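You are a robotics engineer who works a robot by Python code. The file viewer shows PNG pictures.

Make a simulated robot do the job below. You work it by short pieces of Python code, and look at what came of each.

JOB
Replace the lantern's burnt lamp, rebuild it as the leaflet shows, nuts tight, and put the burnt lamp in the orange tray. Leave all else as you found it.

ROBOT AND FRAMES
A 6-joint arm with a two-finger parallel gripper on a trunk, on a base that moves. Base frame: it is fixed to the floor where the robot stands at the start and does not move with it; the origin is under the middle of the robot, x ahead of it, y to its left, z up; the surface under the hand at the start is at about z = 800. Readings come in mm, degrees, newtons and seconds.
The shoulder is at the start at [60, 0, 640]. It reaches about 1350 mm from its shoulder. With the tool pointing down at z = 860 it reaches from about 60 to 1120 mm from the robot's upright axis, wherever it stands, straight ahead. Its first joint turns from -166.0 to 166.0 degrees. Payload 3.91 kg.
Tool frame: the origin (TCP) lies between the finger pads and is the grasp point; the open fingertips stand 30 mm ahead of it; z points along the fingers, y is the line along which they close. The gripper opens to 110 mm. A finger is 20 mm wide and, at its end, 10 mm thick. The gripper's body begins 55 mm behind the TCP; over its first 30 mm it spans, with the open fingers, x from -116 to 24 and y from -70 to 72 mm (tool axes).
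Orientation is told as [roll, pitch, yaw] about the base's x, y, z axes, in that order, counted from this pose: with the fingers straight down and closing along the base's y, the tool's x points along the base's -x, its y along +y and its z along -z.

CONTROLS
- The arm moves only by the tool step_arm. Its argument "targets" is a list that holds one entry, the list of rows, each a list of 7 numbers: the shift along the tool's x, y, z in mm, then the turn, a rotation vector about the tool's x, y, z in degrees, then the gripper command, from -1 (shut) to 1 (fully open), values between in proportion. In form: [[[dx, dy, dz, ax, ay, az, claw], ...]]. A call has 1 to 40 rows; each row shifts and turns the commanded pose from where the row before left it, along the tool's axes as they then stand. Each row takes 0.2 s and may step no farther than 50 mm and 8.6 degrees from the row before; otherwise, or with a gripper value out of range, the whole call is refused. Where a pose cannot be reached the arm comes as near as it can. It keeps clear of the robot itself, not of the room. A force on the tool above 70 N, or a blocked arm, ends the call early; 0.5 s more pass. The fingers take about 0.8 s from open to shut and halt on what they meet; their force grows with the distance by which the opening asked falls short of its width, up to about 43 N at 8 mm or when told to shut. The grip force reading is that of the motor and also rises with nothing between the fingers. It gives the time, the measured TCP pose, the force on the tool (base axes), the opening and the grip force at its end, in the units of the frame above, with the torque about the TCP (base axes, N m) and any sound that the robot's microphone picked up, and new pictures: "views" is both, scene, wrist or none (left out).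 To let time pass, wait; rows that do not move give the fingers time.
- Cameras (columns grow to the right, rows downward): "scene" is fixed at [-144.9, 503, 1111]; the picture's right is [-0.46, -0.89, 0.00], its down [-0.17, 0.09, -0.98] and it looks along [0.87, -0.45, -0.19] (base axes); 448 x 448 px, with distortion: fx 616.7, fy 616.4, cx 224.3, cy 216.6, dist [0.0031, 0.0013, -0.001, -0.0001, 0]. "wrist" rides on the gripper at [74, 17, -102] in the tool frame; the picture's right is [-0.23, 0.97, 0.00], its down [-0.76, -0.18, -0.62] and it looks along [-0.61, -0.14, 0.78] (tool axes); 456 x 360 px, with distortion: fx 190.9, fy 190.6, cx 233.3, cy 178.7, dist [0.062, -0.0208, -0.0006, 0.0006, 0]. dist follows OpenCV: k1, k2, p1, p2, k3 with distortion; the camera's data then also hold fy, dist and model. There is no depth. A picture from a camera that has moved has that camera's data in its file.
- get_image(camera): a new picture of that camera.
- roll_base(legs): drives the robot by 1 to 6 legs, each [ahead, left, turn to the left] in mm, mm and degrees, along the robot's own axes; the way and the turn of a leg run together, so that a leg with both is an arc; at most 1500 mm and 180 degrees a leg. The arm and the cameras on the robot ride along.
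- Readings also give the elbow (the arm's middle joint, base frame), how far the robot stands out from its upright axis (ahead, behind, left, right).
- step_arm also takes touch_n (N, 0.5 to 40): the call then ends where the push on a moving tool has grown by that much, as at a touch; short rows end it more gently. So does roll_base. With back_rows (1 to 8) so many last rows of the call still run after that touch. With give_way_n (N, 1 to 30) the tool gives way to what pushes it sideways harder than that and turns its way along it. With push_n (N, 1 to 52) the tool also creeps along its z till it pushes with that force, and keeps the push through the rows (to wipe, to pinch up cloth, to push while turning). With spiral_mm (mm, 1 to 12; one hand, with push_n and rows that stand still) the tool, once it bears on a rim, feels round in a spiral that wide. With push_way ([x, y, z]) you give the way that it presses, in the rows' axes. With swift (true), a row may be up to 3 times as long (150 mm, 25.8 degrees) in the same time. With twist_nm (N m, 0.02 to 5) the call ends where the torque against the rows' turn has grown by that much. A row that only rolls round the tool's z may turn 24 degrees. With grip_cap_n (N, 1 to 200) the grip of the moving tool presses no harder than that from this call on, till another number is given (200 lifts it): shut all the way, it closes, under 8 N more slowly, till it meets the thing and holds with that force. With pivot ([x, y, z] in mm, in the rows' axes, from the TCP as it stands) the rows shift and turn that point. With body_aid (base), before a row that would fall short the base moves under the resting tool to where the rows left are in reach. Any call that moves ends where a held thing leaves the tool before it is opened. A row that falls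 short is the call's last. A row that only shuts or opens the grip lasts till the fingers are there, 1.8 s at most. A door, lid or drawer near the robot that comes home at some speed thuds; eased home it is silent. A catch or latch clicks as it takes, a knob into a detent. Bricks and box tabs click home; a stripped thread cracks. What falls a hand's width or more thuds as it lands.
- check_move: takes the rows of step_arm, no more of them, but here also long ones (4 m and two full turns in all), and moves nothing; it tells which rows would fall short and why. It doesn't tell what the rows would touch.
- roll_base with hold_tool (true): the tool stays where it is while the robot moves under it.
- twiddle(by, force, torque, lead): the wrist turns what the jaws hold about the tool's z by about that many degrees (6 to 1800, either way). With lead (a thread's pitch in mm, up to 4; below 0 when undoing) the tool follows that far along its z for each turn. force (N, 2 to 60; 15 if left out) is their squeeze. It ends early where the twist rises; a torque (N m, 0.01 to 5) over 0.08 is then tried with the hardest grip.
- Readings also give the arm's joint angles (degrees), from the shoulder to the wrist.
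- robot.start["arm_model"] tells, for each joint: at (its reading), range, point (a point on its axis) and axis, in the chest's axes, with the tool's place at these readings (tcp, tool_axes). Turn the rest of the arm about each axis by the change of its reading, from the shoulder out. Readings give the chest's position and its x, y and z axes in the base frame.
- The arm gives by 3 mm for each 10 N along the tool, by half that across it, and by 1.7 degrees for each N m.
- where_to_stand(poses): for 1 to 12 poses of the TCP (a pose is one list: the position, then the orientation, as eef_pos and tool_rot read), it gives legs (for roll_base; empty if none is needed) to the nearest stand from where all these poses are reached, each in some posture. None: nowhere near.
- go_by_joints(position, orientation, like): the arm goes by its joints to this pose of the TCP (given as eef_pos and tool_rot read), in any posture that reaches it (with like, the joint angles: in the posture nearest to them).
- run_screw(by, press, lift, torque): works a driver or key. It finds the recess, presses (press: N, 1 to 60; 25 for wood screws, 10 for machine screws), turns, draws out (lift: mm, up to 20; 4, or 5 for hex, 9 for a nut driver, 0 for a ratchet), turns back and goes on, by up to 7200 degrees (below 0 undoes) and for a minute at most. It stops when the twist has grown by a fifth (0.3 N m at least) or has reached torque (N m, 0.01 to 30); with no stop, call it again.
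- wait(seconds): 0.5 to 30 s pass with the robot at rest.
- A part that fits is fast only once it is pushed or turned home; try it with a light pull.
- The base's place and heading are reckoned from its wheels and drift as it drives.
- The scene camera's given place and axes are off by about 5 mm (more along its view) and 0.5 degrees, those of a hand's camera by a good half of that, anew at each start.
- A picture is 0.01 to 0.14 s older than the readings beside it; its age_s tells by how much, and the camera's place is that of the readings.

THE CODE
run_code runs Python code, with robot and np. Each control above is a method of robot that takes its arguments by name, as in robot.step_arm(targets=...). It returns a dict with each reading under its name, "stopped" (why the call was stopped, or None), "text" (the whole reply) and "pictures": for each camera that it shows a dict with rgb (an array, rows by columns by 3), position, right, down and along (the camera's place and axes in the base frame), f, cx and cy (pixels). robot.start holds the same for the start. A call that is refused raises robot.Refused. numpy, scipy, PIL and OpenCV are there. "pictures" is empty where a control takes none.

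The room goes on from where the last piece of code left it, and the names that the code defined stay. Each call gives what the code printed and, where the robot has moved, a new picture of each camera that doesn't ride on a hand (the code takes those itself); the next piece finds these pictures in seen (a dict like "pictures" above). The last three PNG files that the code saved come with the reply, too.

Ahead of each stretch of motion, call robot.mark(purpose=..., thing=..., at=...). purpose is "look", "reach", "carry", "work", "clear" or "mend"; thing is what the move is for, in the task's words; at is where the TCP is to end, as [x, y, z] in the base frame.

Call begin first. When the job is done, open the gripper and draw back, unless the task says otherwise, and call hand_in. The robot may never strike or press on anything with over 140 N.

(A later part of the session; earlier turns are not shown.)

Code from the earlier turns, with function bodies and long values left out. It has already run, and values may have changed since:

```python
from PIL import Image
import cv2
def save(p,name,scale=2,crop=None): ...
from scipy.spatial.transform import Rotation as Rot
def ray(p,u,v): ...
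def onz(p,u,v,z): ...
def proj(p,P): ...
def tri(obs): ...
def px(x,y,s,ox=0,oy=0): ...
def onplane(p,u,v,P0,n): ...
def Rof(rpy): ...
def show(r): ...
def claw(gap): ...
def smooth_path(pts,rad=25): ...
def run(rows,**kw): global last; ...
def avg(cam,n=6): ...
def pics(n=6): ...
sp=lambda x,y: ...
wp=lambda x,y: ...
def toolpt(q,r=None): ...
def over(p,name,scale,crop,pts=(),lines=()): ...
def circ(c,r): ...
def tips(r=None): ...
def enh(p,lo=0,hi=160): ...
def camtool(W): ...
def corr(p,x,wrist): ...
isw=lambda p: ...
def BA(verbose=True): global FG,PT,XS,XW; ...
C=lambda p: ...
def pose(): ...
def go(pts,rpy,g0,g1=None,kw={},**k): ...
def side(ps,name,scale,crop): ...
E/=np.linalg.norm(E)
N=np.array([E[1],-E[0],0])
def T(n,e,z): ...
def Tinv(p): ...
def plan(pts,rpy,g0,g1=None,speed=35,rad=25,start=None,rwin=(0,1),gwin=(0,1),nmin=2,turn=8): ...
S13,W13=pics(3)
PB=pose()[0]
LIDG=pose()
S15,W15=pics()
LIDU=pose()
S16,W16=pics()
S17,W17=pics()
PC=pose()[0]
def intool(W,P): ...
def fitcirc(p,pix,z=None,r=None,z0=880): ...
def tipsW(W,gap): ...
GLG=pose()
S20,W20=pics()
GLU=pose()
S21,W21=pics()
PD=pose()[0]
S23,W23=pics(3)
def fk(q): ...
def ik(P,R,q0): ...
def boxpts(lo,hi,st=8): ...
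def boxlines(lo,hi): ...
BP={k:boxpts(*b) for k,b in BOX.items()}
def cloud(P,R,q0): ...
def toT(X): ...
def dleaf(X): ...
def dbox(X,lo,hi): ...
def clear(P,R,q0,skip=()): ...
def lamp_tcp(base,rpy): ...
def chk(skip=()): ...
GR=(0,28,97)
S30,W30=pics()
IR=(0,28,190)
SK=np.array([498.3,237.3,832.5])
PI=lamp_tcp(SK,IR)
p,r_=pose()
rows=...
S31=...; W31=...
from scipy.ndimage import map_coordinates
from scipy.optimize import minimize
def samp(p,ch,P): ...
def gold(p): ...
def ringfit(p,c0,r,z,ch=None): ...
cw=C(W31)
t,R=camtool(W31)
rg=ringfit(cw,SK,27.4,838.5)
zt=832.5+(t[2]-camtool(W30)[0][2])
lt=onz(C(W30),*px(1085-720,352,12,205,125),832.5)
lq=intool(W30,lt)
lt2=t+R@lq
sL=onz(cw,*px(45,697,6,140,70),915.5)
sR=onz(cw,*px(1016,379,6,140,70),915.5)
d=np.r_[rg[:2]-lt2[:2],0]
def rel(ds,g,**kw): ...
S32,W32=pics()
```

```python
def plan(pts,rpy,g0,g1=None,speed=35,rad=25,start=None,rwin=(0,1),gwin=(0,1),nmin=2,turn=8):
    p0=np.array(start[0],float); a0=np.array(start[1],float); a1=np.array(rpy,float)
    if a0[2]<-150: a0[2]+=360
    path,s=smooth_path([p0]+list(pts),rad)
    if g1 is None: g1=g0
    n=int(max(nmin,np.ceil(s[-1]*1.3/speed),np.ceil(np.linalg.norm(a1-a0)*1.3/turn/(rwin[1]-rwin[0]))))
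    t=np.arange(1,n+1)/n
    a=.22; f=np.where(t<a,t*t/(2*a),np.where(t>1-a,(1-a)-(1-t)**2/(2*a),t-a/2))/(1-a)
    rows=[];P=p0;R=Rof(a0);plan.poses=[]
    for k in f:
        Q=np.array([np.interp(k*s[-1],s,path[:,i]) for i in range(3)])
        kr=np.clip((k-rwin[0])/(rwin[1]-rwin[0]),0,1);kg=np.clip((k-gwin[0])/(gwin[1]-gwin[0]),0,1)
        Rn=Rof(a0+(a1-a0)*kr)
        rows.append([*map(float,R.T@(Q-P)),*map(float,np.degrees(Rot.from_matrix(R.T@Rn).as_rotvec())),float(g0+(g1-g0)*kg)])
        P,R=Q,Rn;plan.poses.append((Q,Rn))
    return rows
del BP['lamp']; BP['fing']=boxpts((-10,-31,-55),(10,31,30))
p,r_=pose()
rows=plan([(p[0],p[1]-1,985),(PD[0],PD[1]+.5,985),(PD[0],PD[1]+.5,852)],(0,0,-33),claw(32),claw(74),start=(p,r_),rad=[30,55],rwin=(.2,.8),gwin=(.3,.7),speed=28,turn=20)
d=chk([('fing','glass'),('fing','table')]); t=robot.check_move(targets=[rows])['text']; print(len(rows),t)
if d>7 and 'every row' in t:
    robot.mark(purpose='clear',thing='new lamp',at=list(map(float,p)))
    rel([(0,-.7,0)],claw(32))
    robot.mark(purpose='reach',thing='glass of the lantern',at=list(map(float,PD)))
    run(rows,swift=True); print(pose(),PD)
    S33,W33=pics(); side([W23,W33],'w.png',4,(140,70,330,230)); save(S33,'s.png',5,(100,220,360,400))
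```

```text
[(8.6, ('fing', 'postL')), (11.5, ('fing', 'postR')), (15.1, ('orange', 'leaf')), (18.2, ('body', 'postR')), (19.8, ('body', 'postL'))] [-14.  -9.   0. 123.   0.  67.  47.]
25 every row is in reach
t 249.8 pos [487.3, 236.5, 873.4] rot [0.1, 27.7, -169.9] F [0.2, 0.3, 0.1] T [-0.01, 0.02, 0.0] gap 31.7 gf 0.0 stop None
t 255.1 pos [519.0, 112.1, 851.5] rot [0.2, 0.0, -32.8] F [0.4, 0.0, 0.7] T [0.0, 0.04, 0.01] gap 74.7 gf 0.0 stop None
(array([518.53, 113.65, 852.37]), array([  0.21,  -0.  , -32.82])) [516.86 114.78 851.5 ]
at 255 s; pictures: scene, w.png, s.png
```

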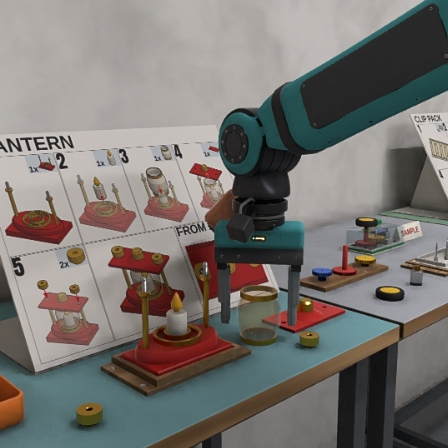

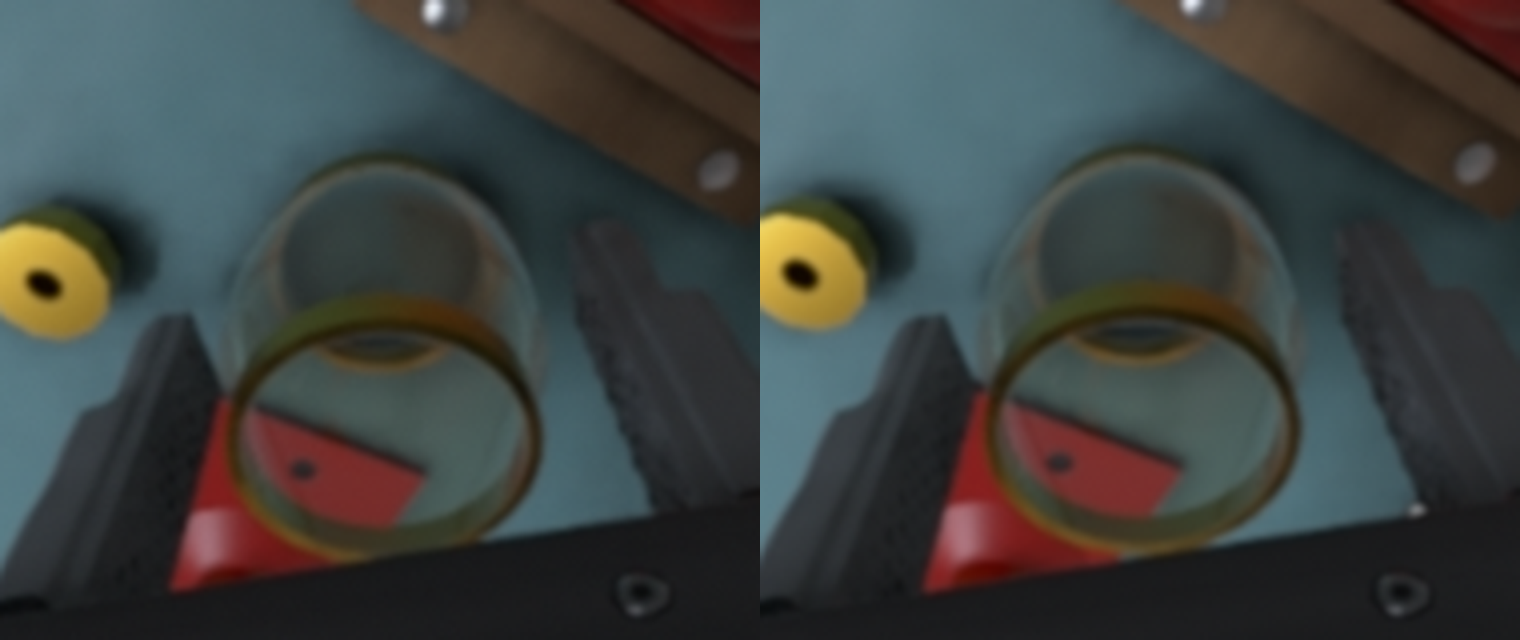

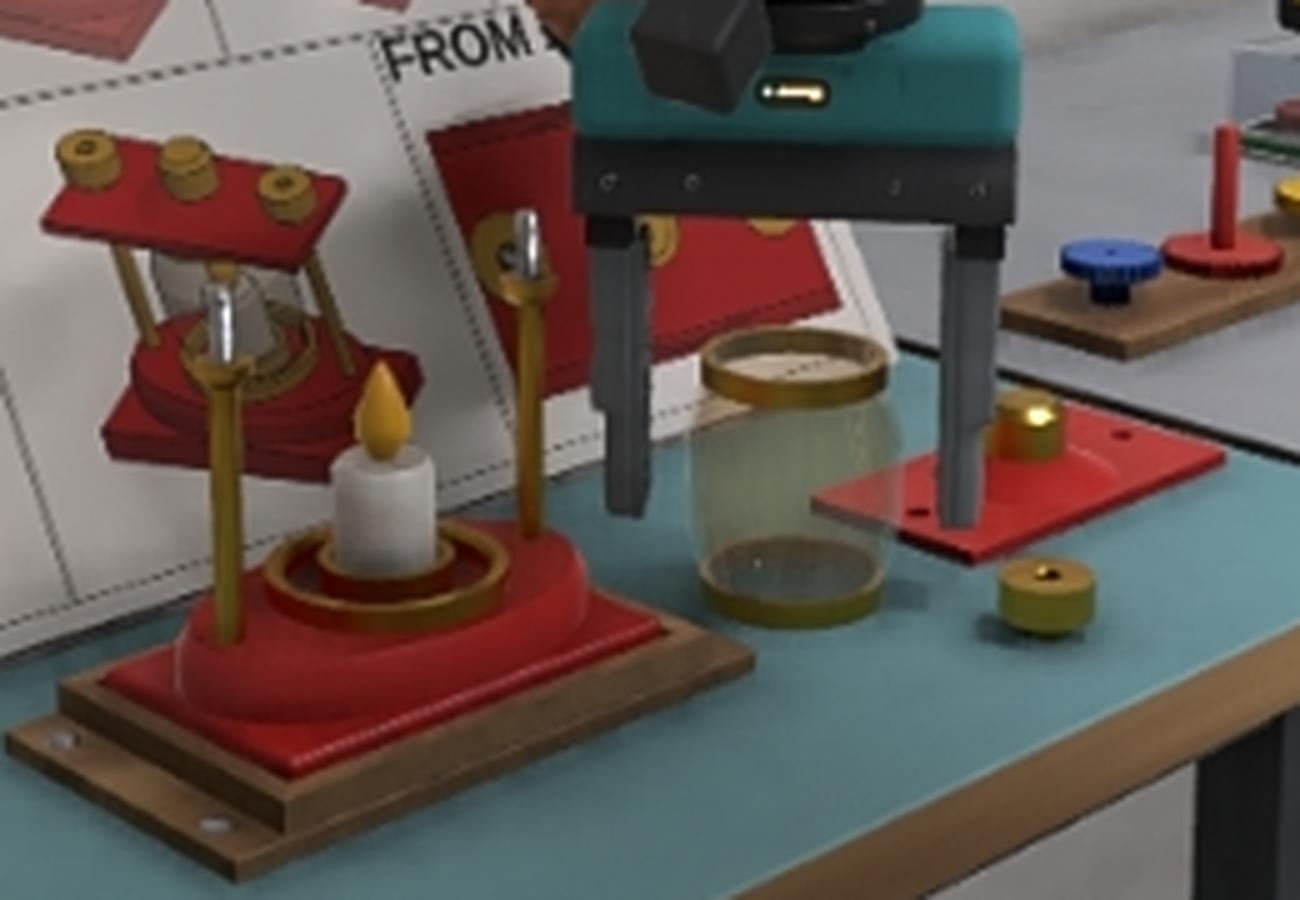

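```python
run([[1.1,0,1.0,0,0,0,claw(69)],[0,0,0,0,0,0,-1]],grip_cap_n=14)
print(pose()); S34,W34=pics(3)
robot.mark(purpose='carry',thing='glass of the lantern',at=[498.3,237.8,883.4])
p,_=pose()
go([(p[0],p[1],995),(498.3,237.8,995),(498.3,237.8,895.4)],(0,0,-33),-1,rad=[45,28],speed=26)
print(pose(),GLU); S35,W35=pics()
side([S21,S35],'s.png',9,(135,255,220,360)); side([enh(W21),enh(W35)],'w.png',6,(175,85,305,220))
```

```text
t 256.8 pos [516.9, 113.7, 849.3] rot [0.0, 0.1, -32.8] F [0.5, -0.6, -0.2] T [0.0, -0.02, 0.0] gap 56.2 gf 13.3 stop None
(array([518.04, 115.63, 850.49]), array([ -0.02,   0.14, -32.84]))
t 261.0 pos [497.2, 237.1, 895.3] rot [0.2, 0.0, -32.8] F [-0.5, -0.1, -0.8] T [-0.03, -0.02, 0.02] gap 56.1 gf 13.0 stop None
(array([498.05, 238.67, 895.77]), array([  0.23,  -0.  , -32.84])) (array([498.21, 237.07, 895.63]), array([ -0.11,  -0.01, -33.15]))
at 261 s; pictures: scene, s.png, w.png
```

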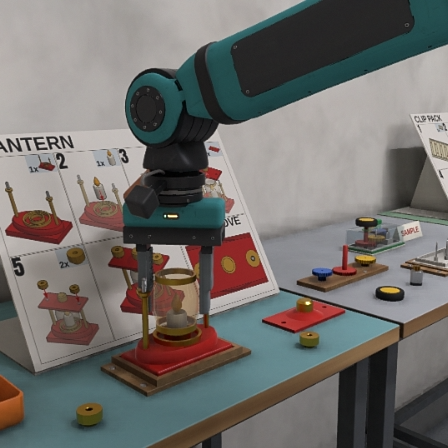

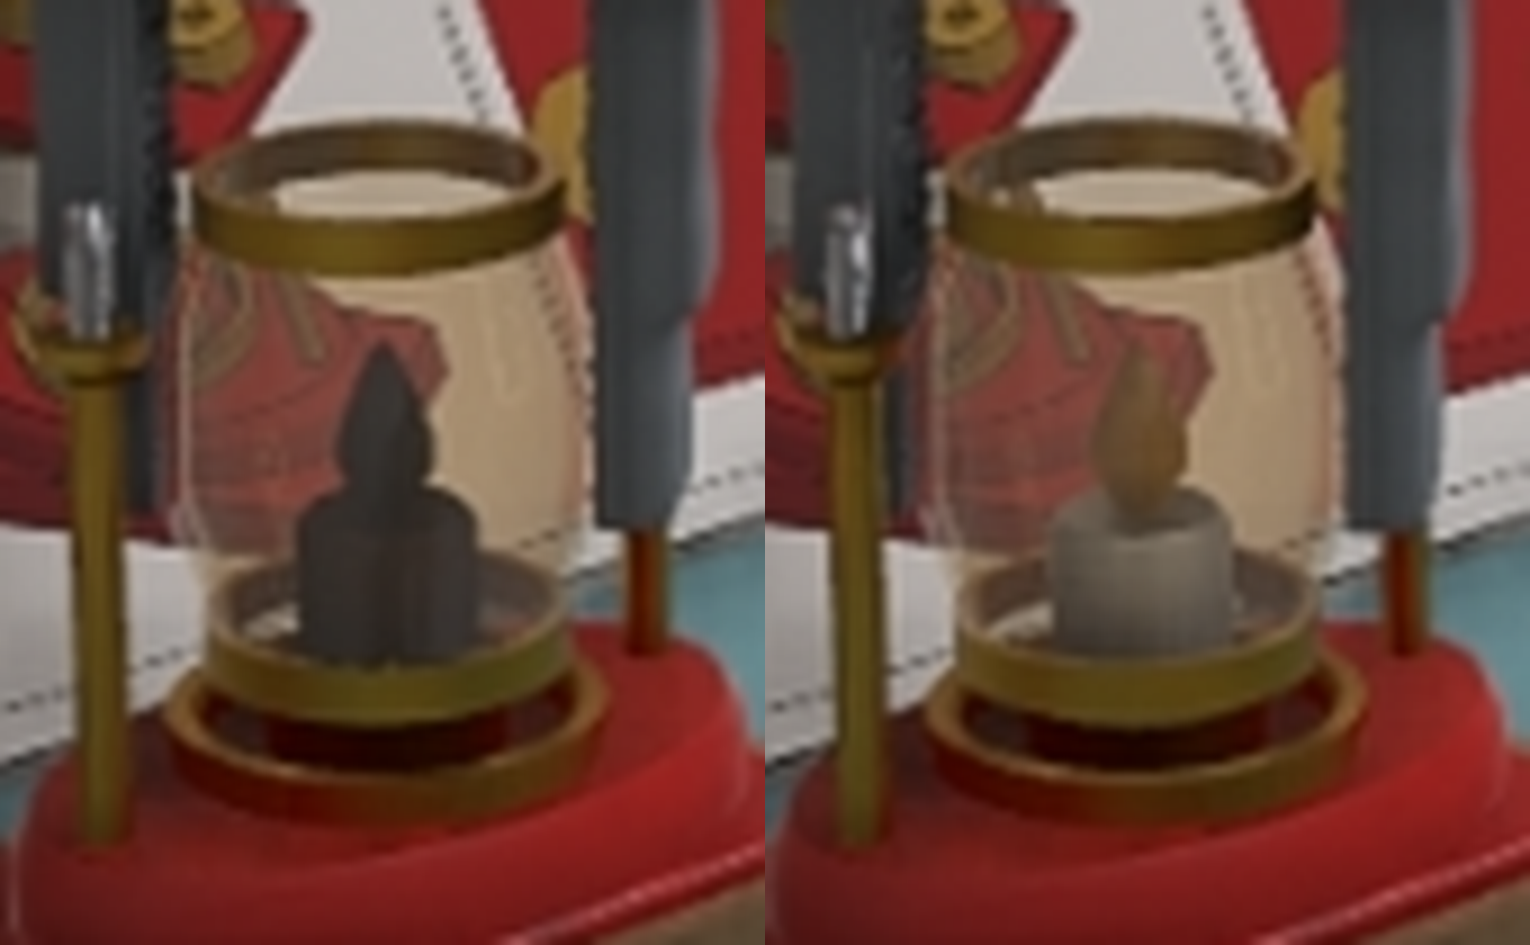

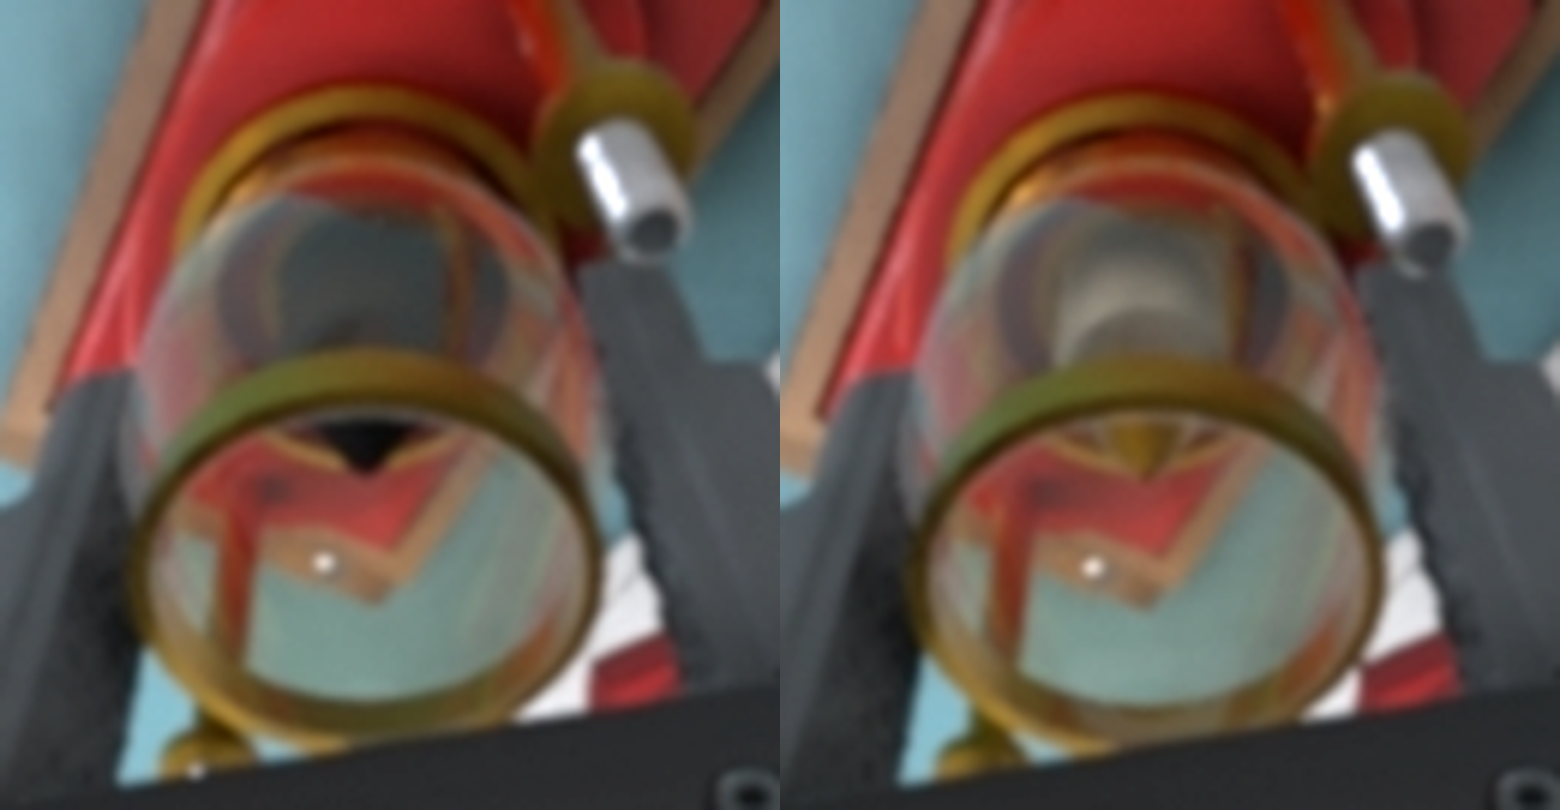

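```python
run([[-.4,-.4,1.5,0,0,0,-1],[-.3,-.3,1.5,0,0,0,-1]]+[[0,0,2,0,0,0,-1]]*7,touch_n=4)
print(pose(),GLG); S36,W36=pics()
side([S20,S36],'s.png',9,(135,255,220,360))
```

```text
t 263.5 pos [498.2, 235.1, 882.8] rot [0.2, 0.0, -32.8] F [-0.8, -0.2, 1.1] T [-0.04, 0.05, 0.0] gap 56.1 gf 12.9 stop stopped in row 9: the force on the tool changed by as much as was asked; the commanded pose now lies on the row's line, as far along as the tool got
(array([499.07, 236.08, 883.83]), array([  0.18,  -0.04, -32.86])) (array([497.71, 236.04, 883.37]), array([ -0.02,  -0.06, -33.14]))
at 263 s; pictures: scene, s.png
```

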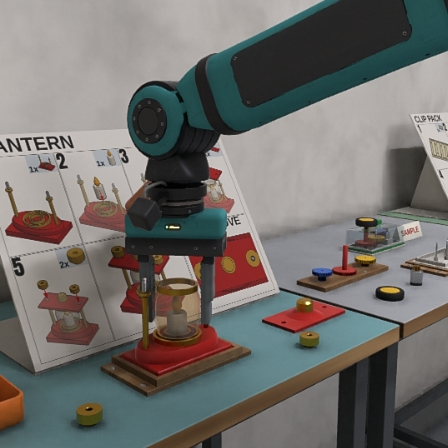

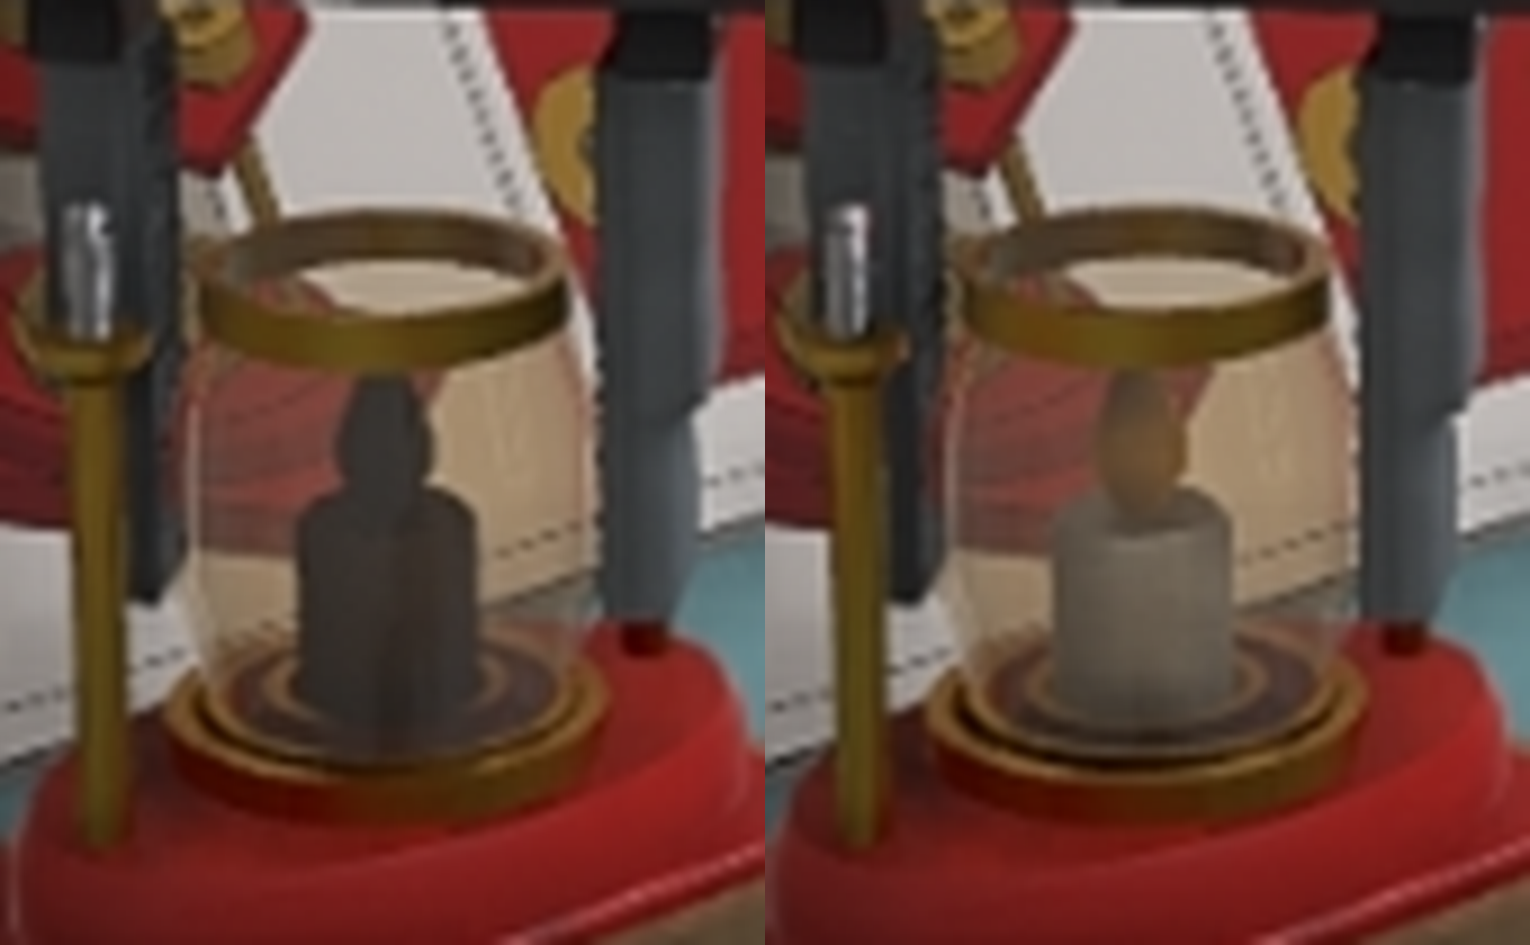

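```python
p,_=pose()
robot.mark(purpose='clear',thing='glass of the lantern',at=list(map(float,p)))
run([[0,0,0,0,0,0,claw(72)]])
robot.mark(purpose='reach',thing='lid of the lantern',at=list(map(float,PC)))
go([(p[0],p[1],980),(PC[0],PC[1],965),(PC[0]-.3,PC[1],844.3)],(0,0,17.1),claw(72),claw(35),rad=[28,70],speed=30,rwin=(.2,.75),gwin=(.2,.7))
print(pose(),PC); S37,W37=pics()
side([W17,W37],'w.png',4,(140,70,330,200)); save(S37,'s.png',5,(100,220,360,400))
```

```text
t 264.0 pos [497.8, 235.1, 882.5] rot [0.1, 0.0, -32.8] F [-0.4, 0.4, -0.2] T [-0.04, -0.02, 0.02] gap 72.1 gf 0.1 stop None
t 268.0 pos [555.1, 18.7, 842.7] rot [0.1, -0.3, 17.1] F [0.6, -0.3, 0.9] T [-0.02, 0.01, 0.0] gap 36.5 gf 0.0 stop None
(array([555.89,  20.26, 843.4 ]), array([ 0.05, -0.35, 17.1 ])) [556.44  18.91 844.14]
at 268 s; pictures: scene, w.png, s.png
```

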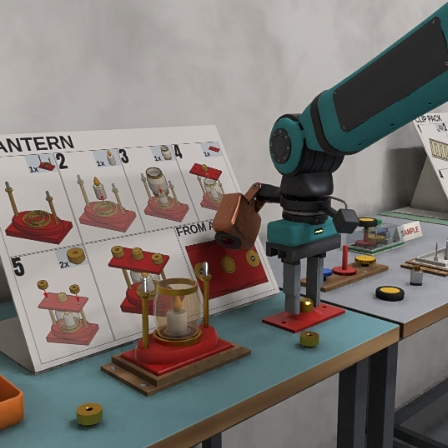

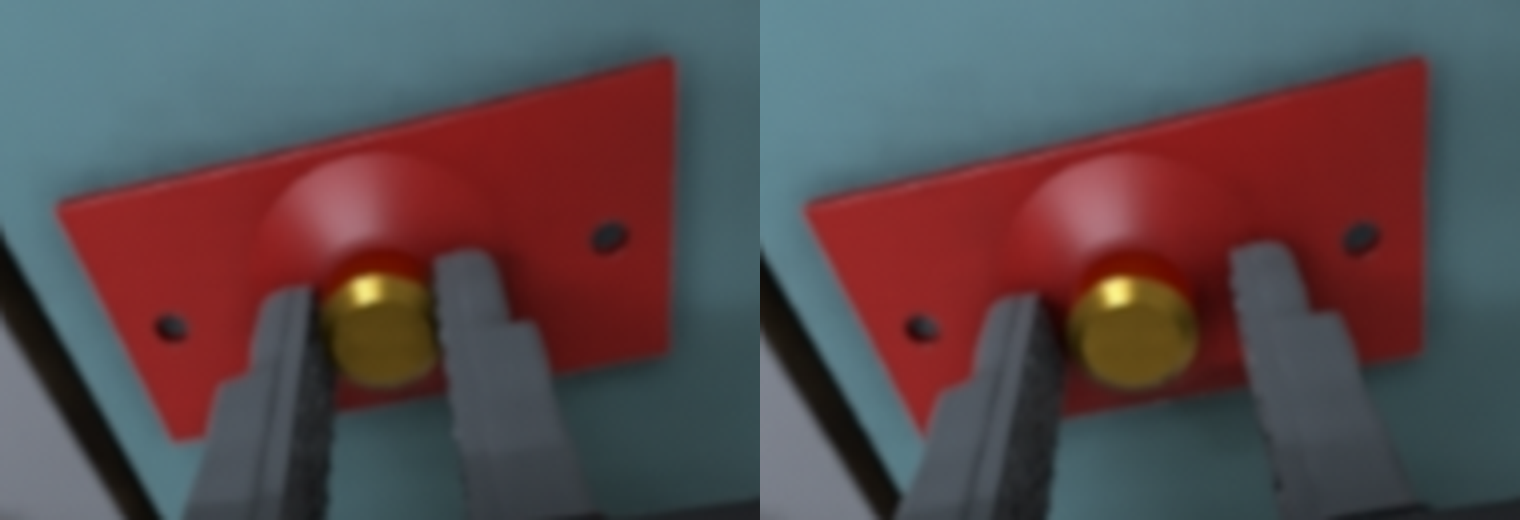

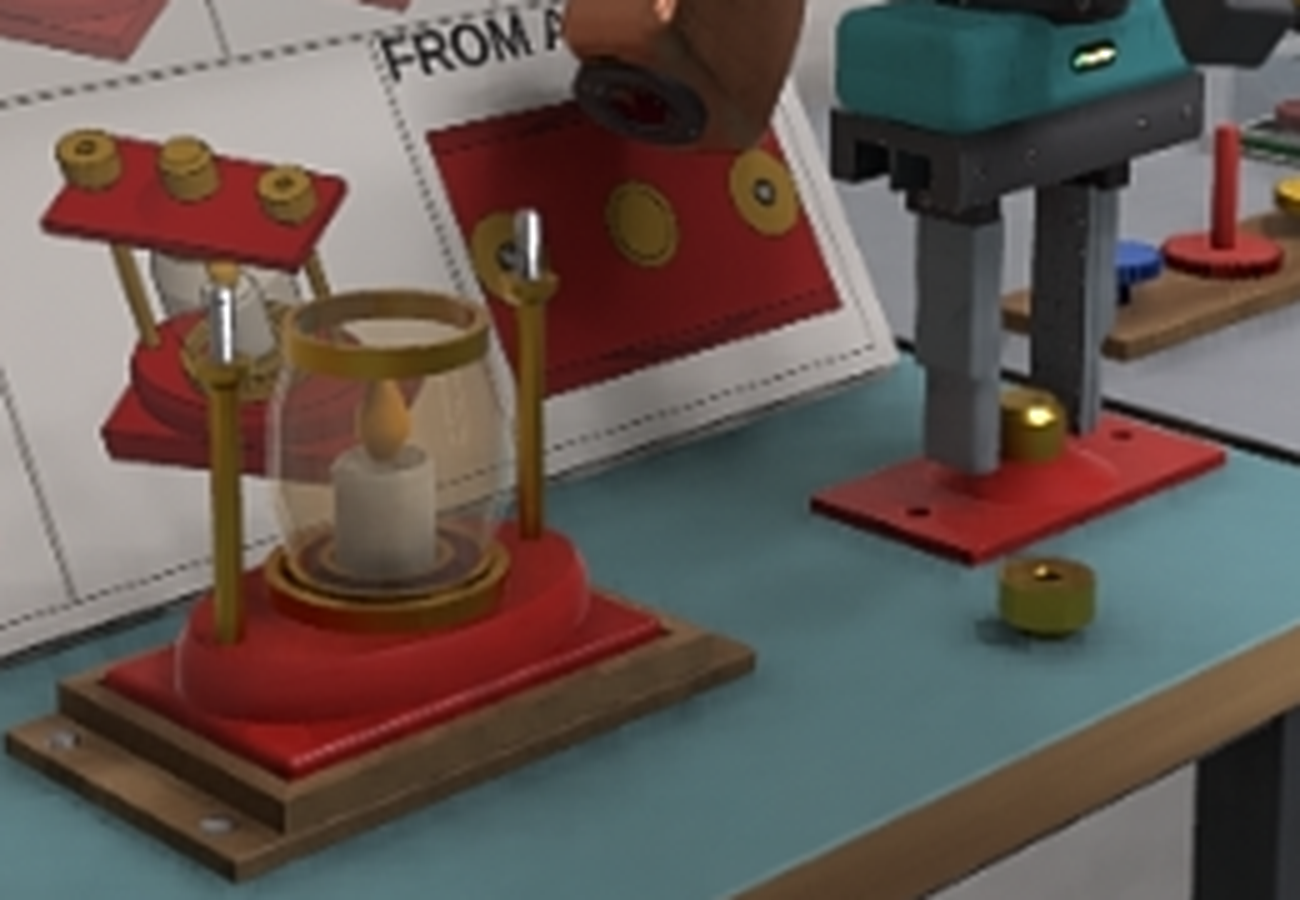

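```python
run([[0,-1.8,-.3,0,0,0,claw(33)],[0,0,0,0,0,0,-1]],grip_cap_n=28)
print(pose()); S38,W38=pics(3)
robot.mark(purpose='carry',thing='lid of the lantern',at=[499,237.9,943.3])
p,_=pose()
go([(p[0],p[1],985),(499.0,237.9,988),(499.0,237.9,965.3)],(0.05,0.2,17.1),-1,rad=[70,18],speed=28)
print(pose(),LIDU); S39,W39=pics()
side([S16,S39],'s.png',6.5,(115,235,235,320))
def stack(ps,name,scale,crop):
    ims=[Image.fromarray(p['rgb']).crop(crop) for p in ps]; w,h=ims[0].size; w,h=int(w*scale),int(h*scale)
    im=Image.new('RGB',(w,h*len(ims)))
    for i,a in enumerate(ims): im.paste(a.resize((w,h),Image.LANCZOS),(0,i*h))
    im.save(name)
stack([W16,W39],'w.png',5,(130,40,350,190))
```

```text
t 269.2 pos [556.0, 16.8, 843.6] rot [0.1, -0.2, 17.1] F [0.0, 0.2, 0.3] T [-0.02, 0.02, -0.01] gap 22.8 gf 25.0 stop None
(array([556.75,  18.05, 844.15]), array([ 0.08, -0.19, 17.03]))
t 273.1 pos [498.7, 238.1, 962.8] rot [0.2, 0.2, 17.2] F [-0.5, 0.2, -0.2] T [0.02, -0.04, -0.02] gap 22.8 gf 25.3 stop None
(array([499.5 , 238.94, 964.23]), array([ 0.14,  0.19, 17.12])) (array([498.98, 237.96, 965.31]), array([ 0.09,  0.2 , 17.1 ]))
at 273 s; pictures: scene, s.png, w.png
```

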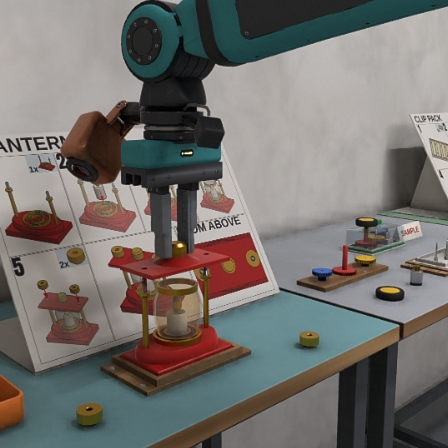

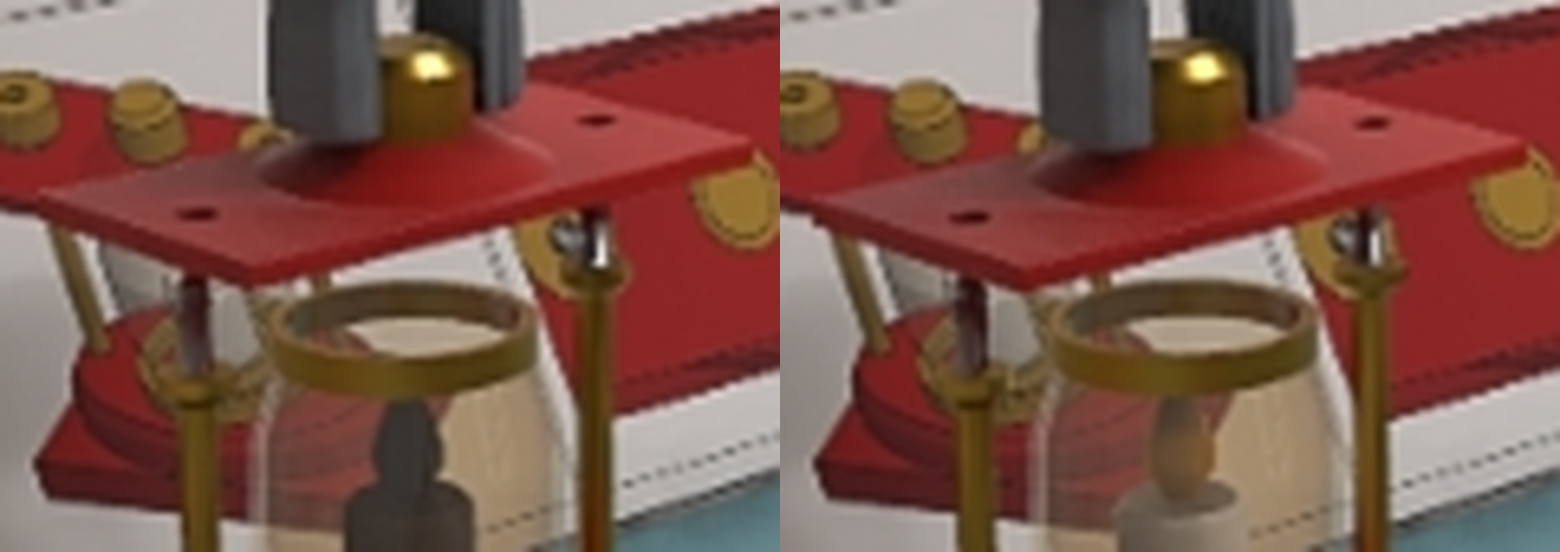

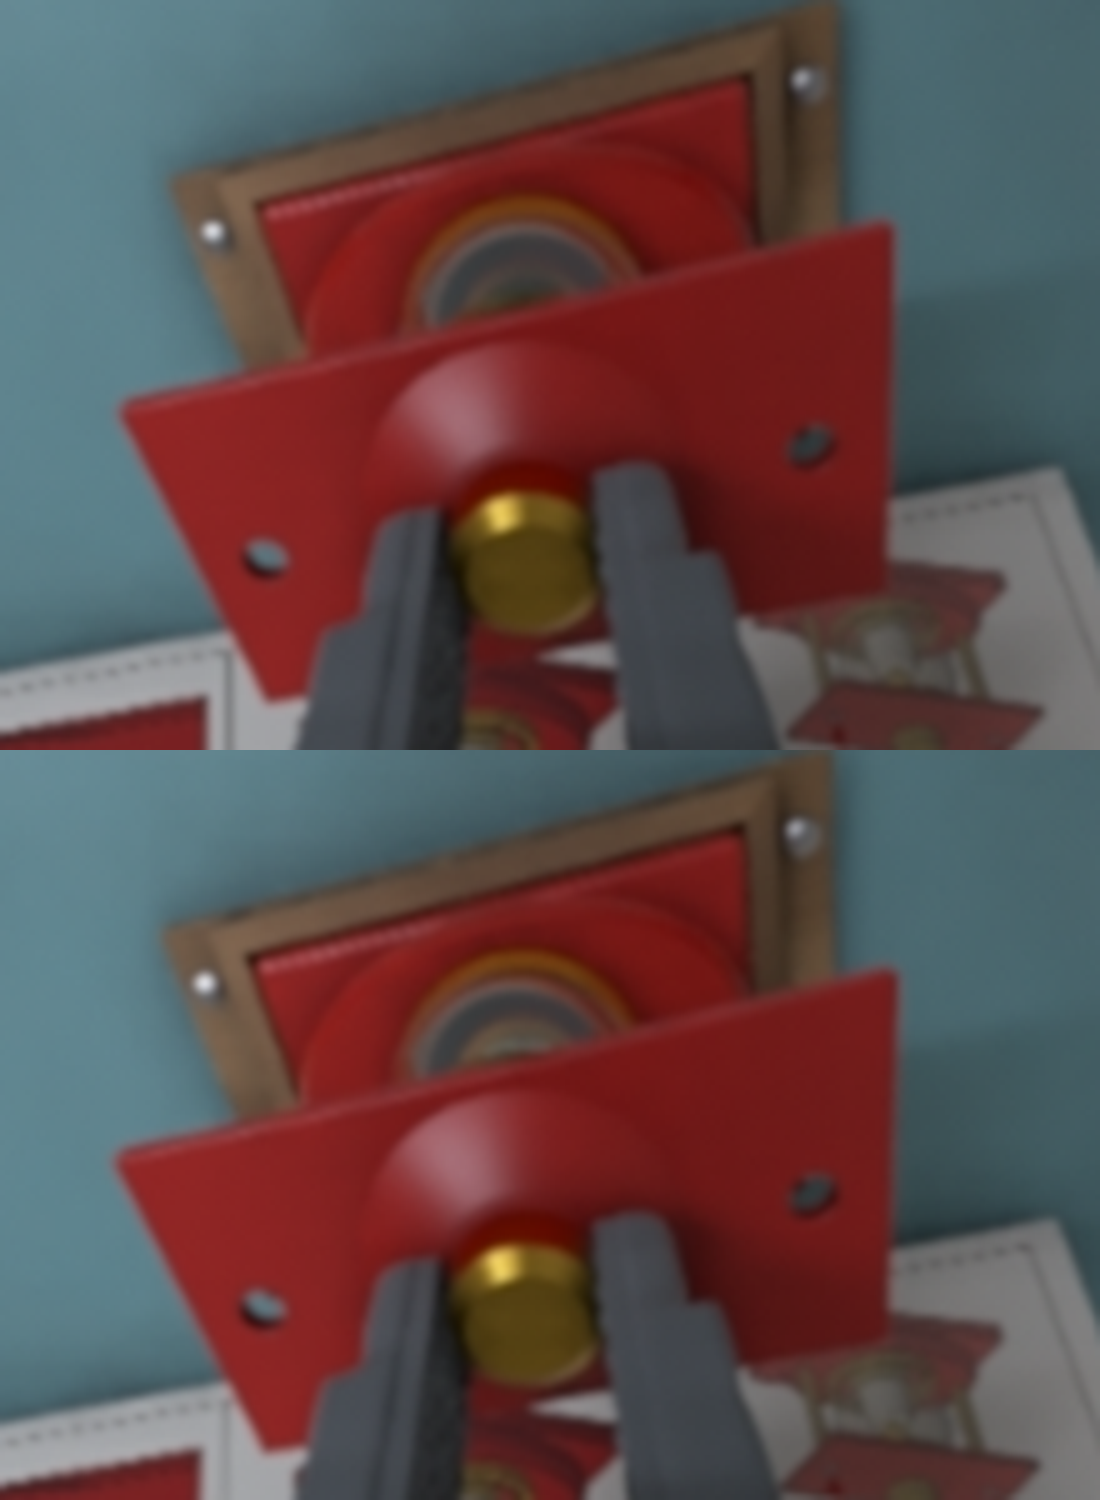

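```python
def rect(p,z,c,size=(160,110),k=4):
    es=(np.arange(size[0]*k)/k-size[0]/2);ns=(np.arange(size[1]*k)/k-size[1]/2)
    ee,nn=np.meshgrid(es,ns);P=np.array([c[0],c[1],z])+ee.reshape(-1,1)*E+nn.reshape(-1,1)*N
    uv=proj(p,P).reshape(*ee.shape,2).astype(np.float32)
    return cv2.remap(p['rgb'],uv[...,0],uv[...,1],cv2.INTER_CUBIC)
def redness(a): a=a.astype(float); return (a[...,0]-a[...,1])
def edge(p,z,c,along,pos,lo,hi,sign):
    # sub-pixel red edge: returns coordinate across, at several positions along
    ch=redness(p['rgb']);s=np.arange(lo,hi,.1);out=[]
    for q in pos:
        v=np.mean([samp(p,ch,np.array([c[0],c[1],z])+((q+dq)*E+s[:,None]*N if along=='e' else (q+dq)*N+s[:,None]*E)) for dq in(-3,-1.5,0,1.5,3)],0)
        g=np.clip(np.gradient(v)*sign,0,None)**2; out.append((g*s).sum()/g.sum())
    return np.array(out)
for nm,W,dz in(('seated',W15,-39.3),('ref up',W16,-39.3),('now',W39,-38.9)):
    cw=C(W);t,R=camtool(W);zl=t[2]+dz
    lf=edge(cw,zl,t,'e',(-45,45),-38,-24,1); ll=edge(cw,zl,t,'n',(-15,10),52,64,-1); lr=edge(cw,zl,t,'n',(-15,10),-64,-52,1)
    bf=edge(cw,817.5,t,'e',(-45,45),-42,-28,1); bl=edge(cw,817.5,t,'n',(-25,),51,64,-1); br=edge(cw,817.5,t,'n',(-25,),-64,-51,1)
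    print(nm,t,'lid',lf,ll,lr,'base',bf,bl,br,'dn',lf-bf,'de',(ll.mean()+lr.mean())/2-(bl+br)/2)
```

```text
seated [499.29 236.18 943.9 ] lid [-32.52 -33.25] [58.17 58.39] [-57.89 -57.88] base [-37.41 -37.76] [58.39] [-56.78] dn [4.89 4.51] de [-0.61]
ref up [498.46 236.61 965.42] lid [-32.49 -33.06] [58.18 58.23] [-57.88 -57.8 ] base [-37.41 -37.81] [57.76] [-56.93] dn [4.92 4.74] de [-0.23]
now [499.69 238.09 964.65] lid [-32.81 -33.42] [58.35 58.33] [-58.3  -58.02] base [-37.12 -37.36] [56.72] [-58.43] dn [4.31 3.94] de [0.95]
at 273 s; pictures: none, as the robot has not moved
```

```python
run([[-.4,-.4,1,0,0,0,-1],[-.3,-.4,1,0,0,0,-1]]+[[0,0,1.5,0,0,0,-1]]*4+[[0,0,2,0,0,0,-1]]*8,touch_n=4)
print(pose(),LIDG); S40,W40=pics()
side([S15,S40],'s.png',6.5,(115,235,235,320)); save(W40,'w.png',5,(130,40,350,190))
```

```text
t 276.7 pos [498.9, 235.4, 940.4] rot [0.1, 0.2, 17.2] F [0.2, -1.9, 0.6] T [-0.01, 0.0, -0.01] gap 22.8 gf 24.7 stop stopped in row 14: the force on the tool changed by as much as was asked; the commanded pose now lies on the row's line, as far along as the tool got
(array([499.18, 237.53, 941.59]), array([ 0.04,  0.27, 17.14])) (array([499.25, 236.79, 943.55]), array([ 0.04,  0.29, 17.09]))
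at 277 s; pictures: scene, s.png, w.png
```

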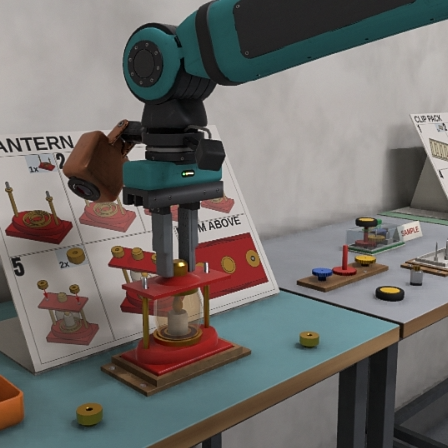

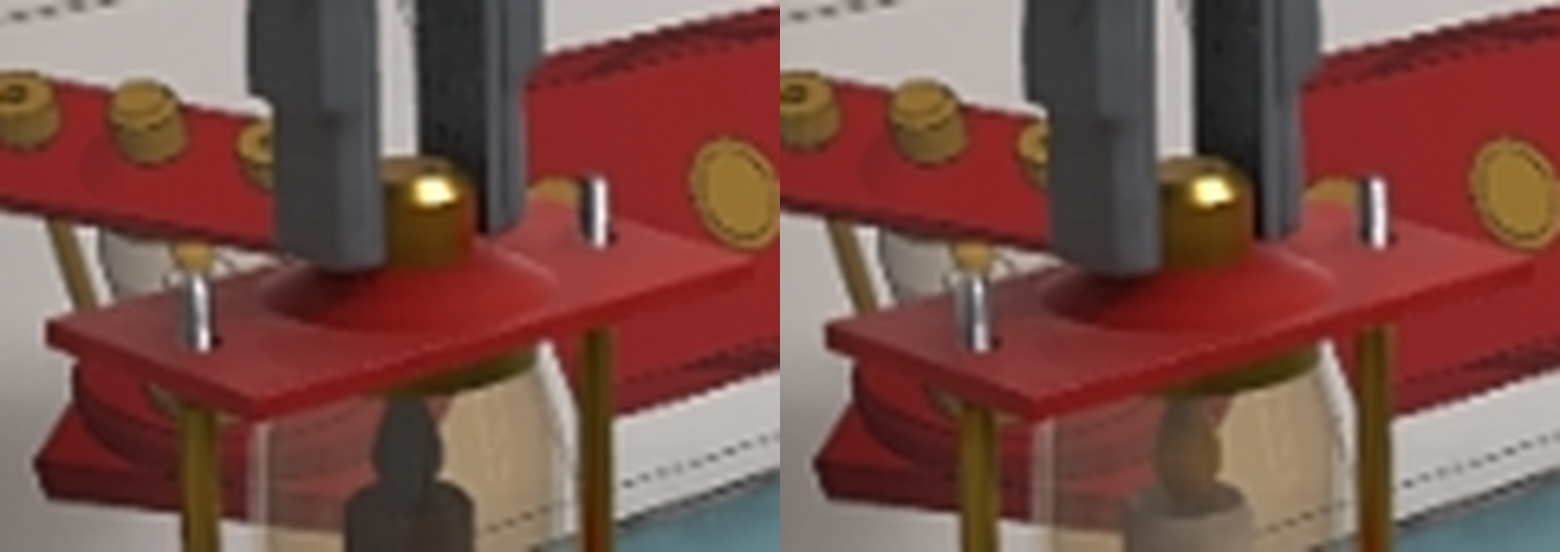

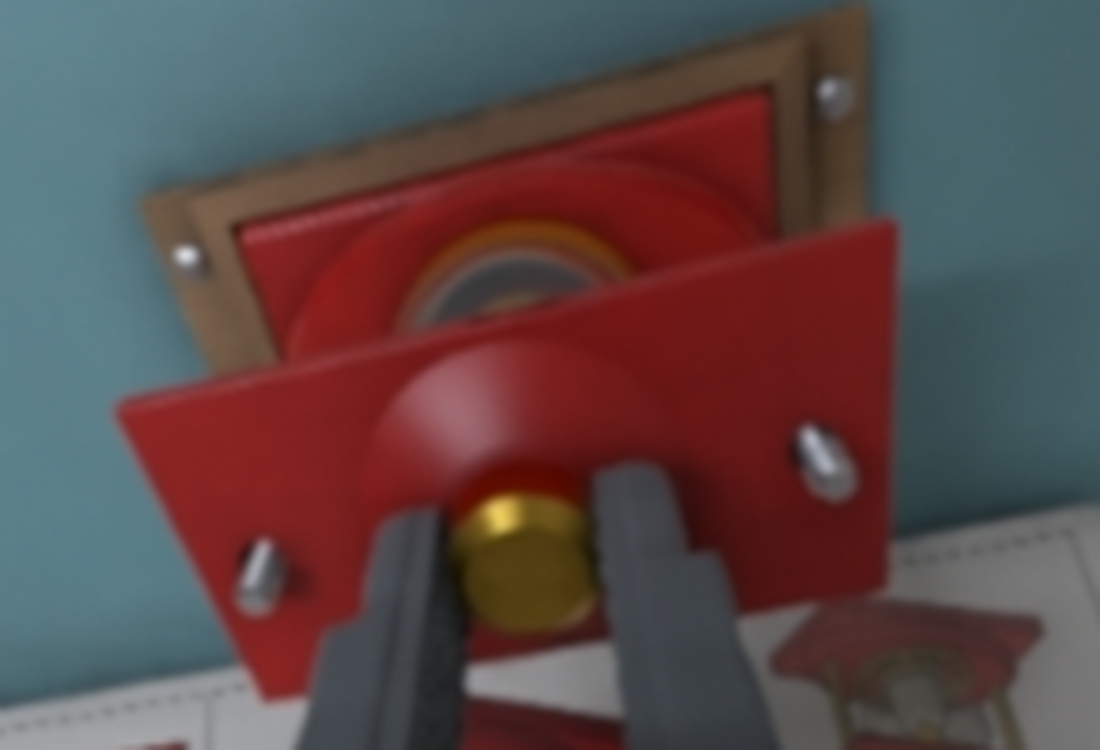

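```python
p,_=pose()
robot.mark(purpose='clear',thing='lid of the lantern',at=list(map(float,p)))
run([[0,0,0,0,0,0,claw(35)]])
S41,W41=pics(3)
robot.mark(purpose='reach',thing='right nut',at=list(map(float,PB)))
go([(p[0],p[1],985),(PB[0],PB[1],975),(PB[0],PB[1],835.3)],(0,0,16.8),claw(35),rad=[22,50],speed=30)
print(pose(),PB); S42,W42=pics()
side([W13,W42],'w.png',7,(185,110,290,190)); save(S42,'s.png',5,(100,220,360,400))
```

```text
t 277.3 pos [498.4, 235.6, 940.2] rot [0.1, 0.3, 17.2] F [-0.1, 0.1, -1.0] T [-0.01, 0.0, -0.01] gap 34.5 gf 0.0 stop None
t 280.7 pos [465.2, 68.3, 836.9] rot [-0.1, -0.1, 17.0] F [1.1, -0.4, -0.7] T [0.04, 0.0, -0.02] gap 34.5 gf 0.0 stop None
(array([465.97,  70.06, 837.3 ]), array([-0.01, -0.1 , 16.98])) [465.31  70.42 835.83]
at 281 s; pictures: scene, w.png, s.png
```

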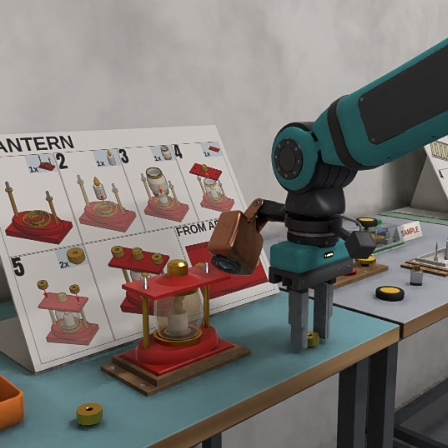

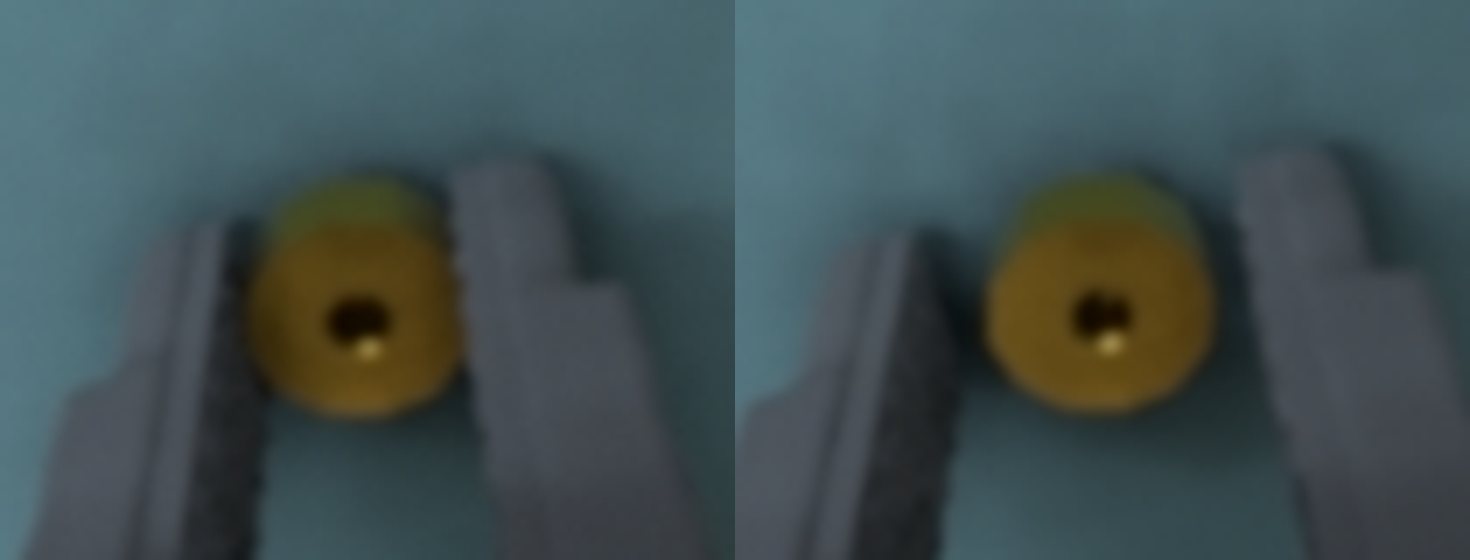

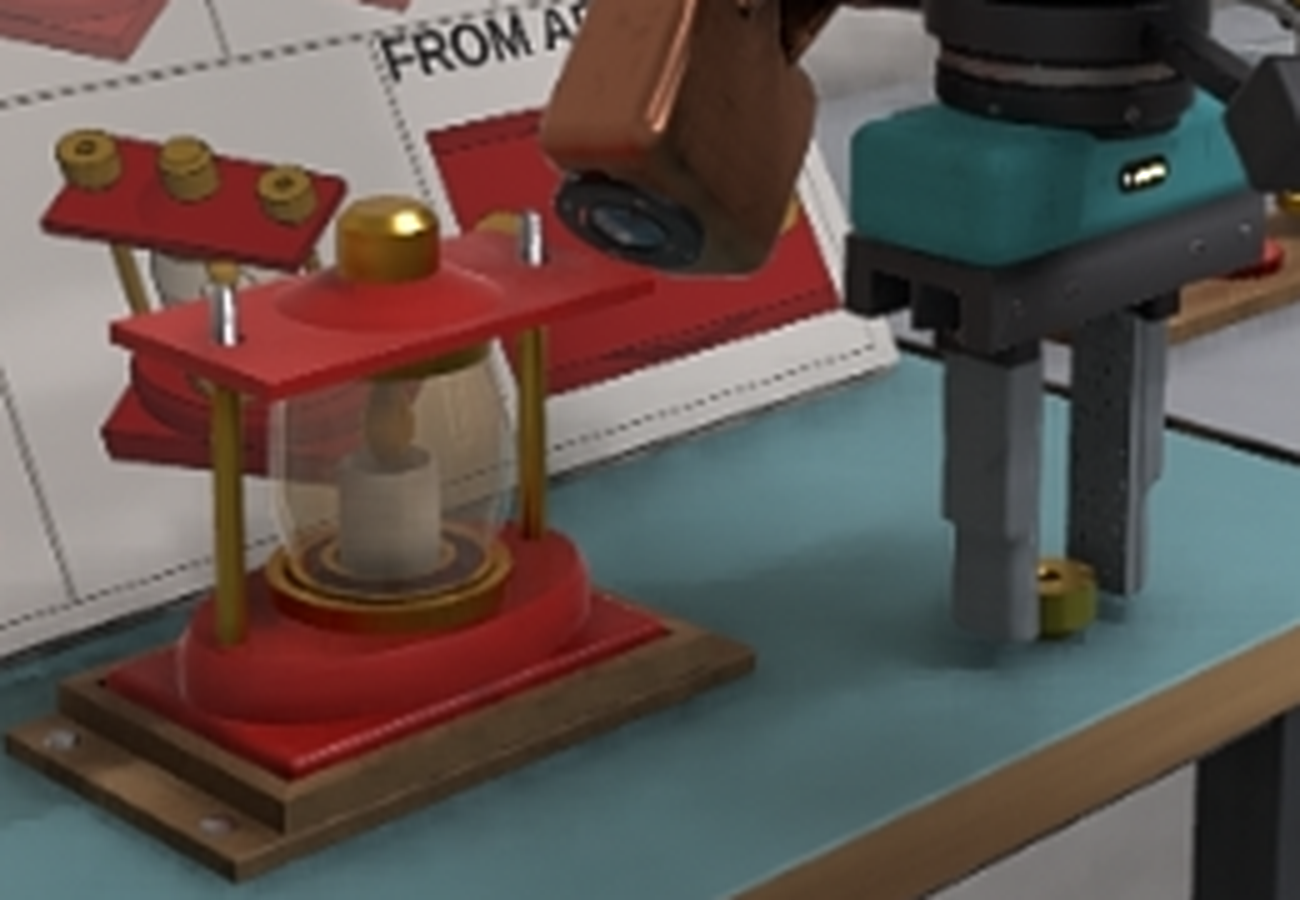

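```python
run([[0,.7,1.0,0,0,0,claw(31)],[0,0,0,0,0,0,-1]],grip_cap_n=20)
NRG=pose(); print(NRG); S43,W43=pics(3)
robot.mark(purpose='carry',thing='right nut',at=[511.0,193.5,944])
p,_=pose()
go([(p[0],p[1],980),(511.0,193.5,982),(511.0,193.5,957)],(0,0,17),-1,rad=[45,18],speed=28)
print(pose()); S44,W44=pics()
save(S44,'s.png',14,(170,230,245,290)); save(enh(W44,0,200),'w.png',6,(180,70,390,200))
```

```text
t 282.1 pos [465.0, 68.0, 834.0] rot [0.0, 0.0, 17.0] F [0.3, 1.0, 0.1] T [0.0, 0.0, 0.02] gap 23.7 gf 16.3 stop None
(array([466.17,  70.38, 834.87]), array([ 0.  ,  0.06, 16.98]))
t 285.1 pos [509.3, 192.3, 956.6] rot [-0.1, 0.0, 17.0] F [0.4, -0.2, -0.5] T [0.0, 0.0, 0.0] gap 23.7 gf 16.9 stop None
(array([510.1 , 193.36, 957.91]), array([-0.04,  0.07, 16.99]))
at 285 s; pictures: scene, s.png, w.png
```

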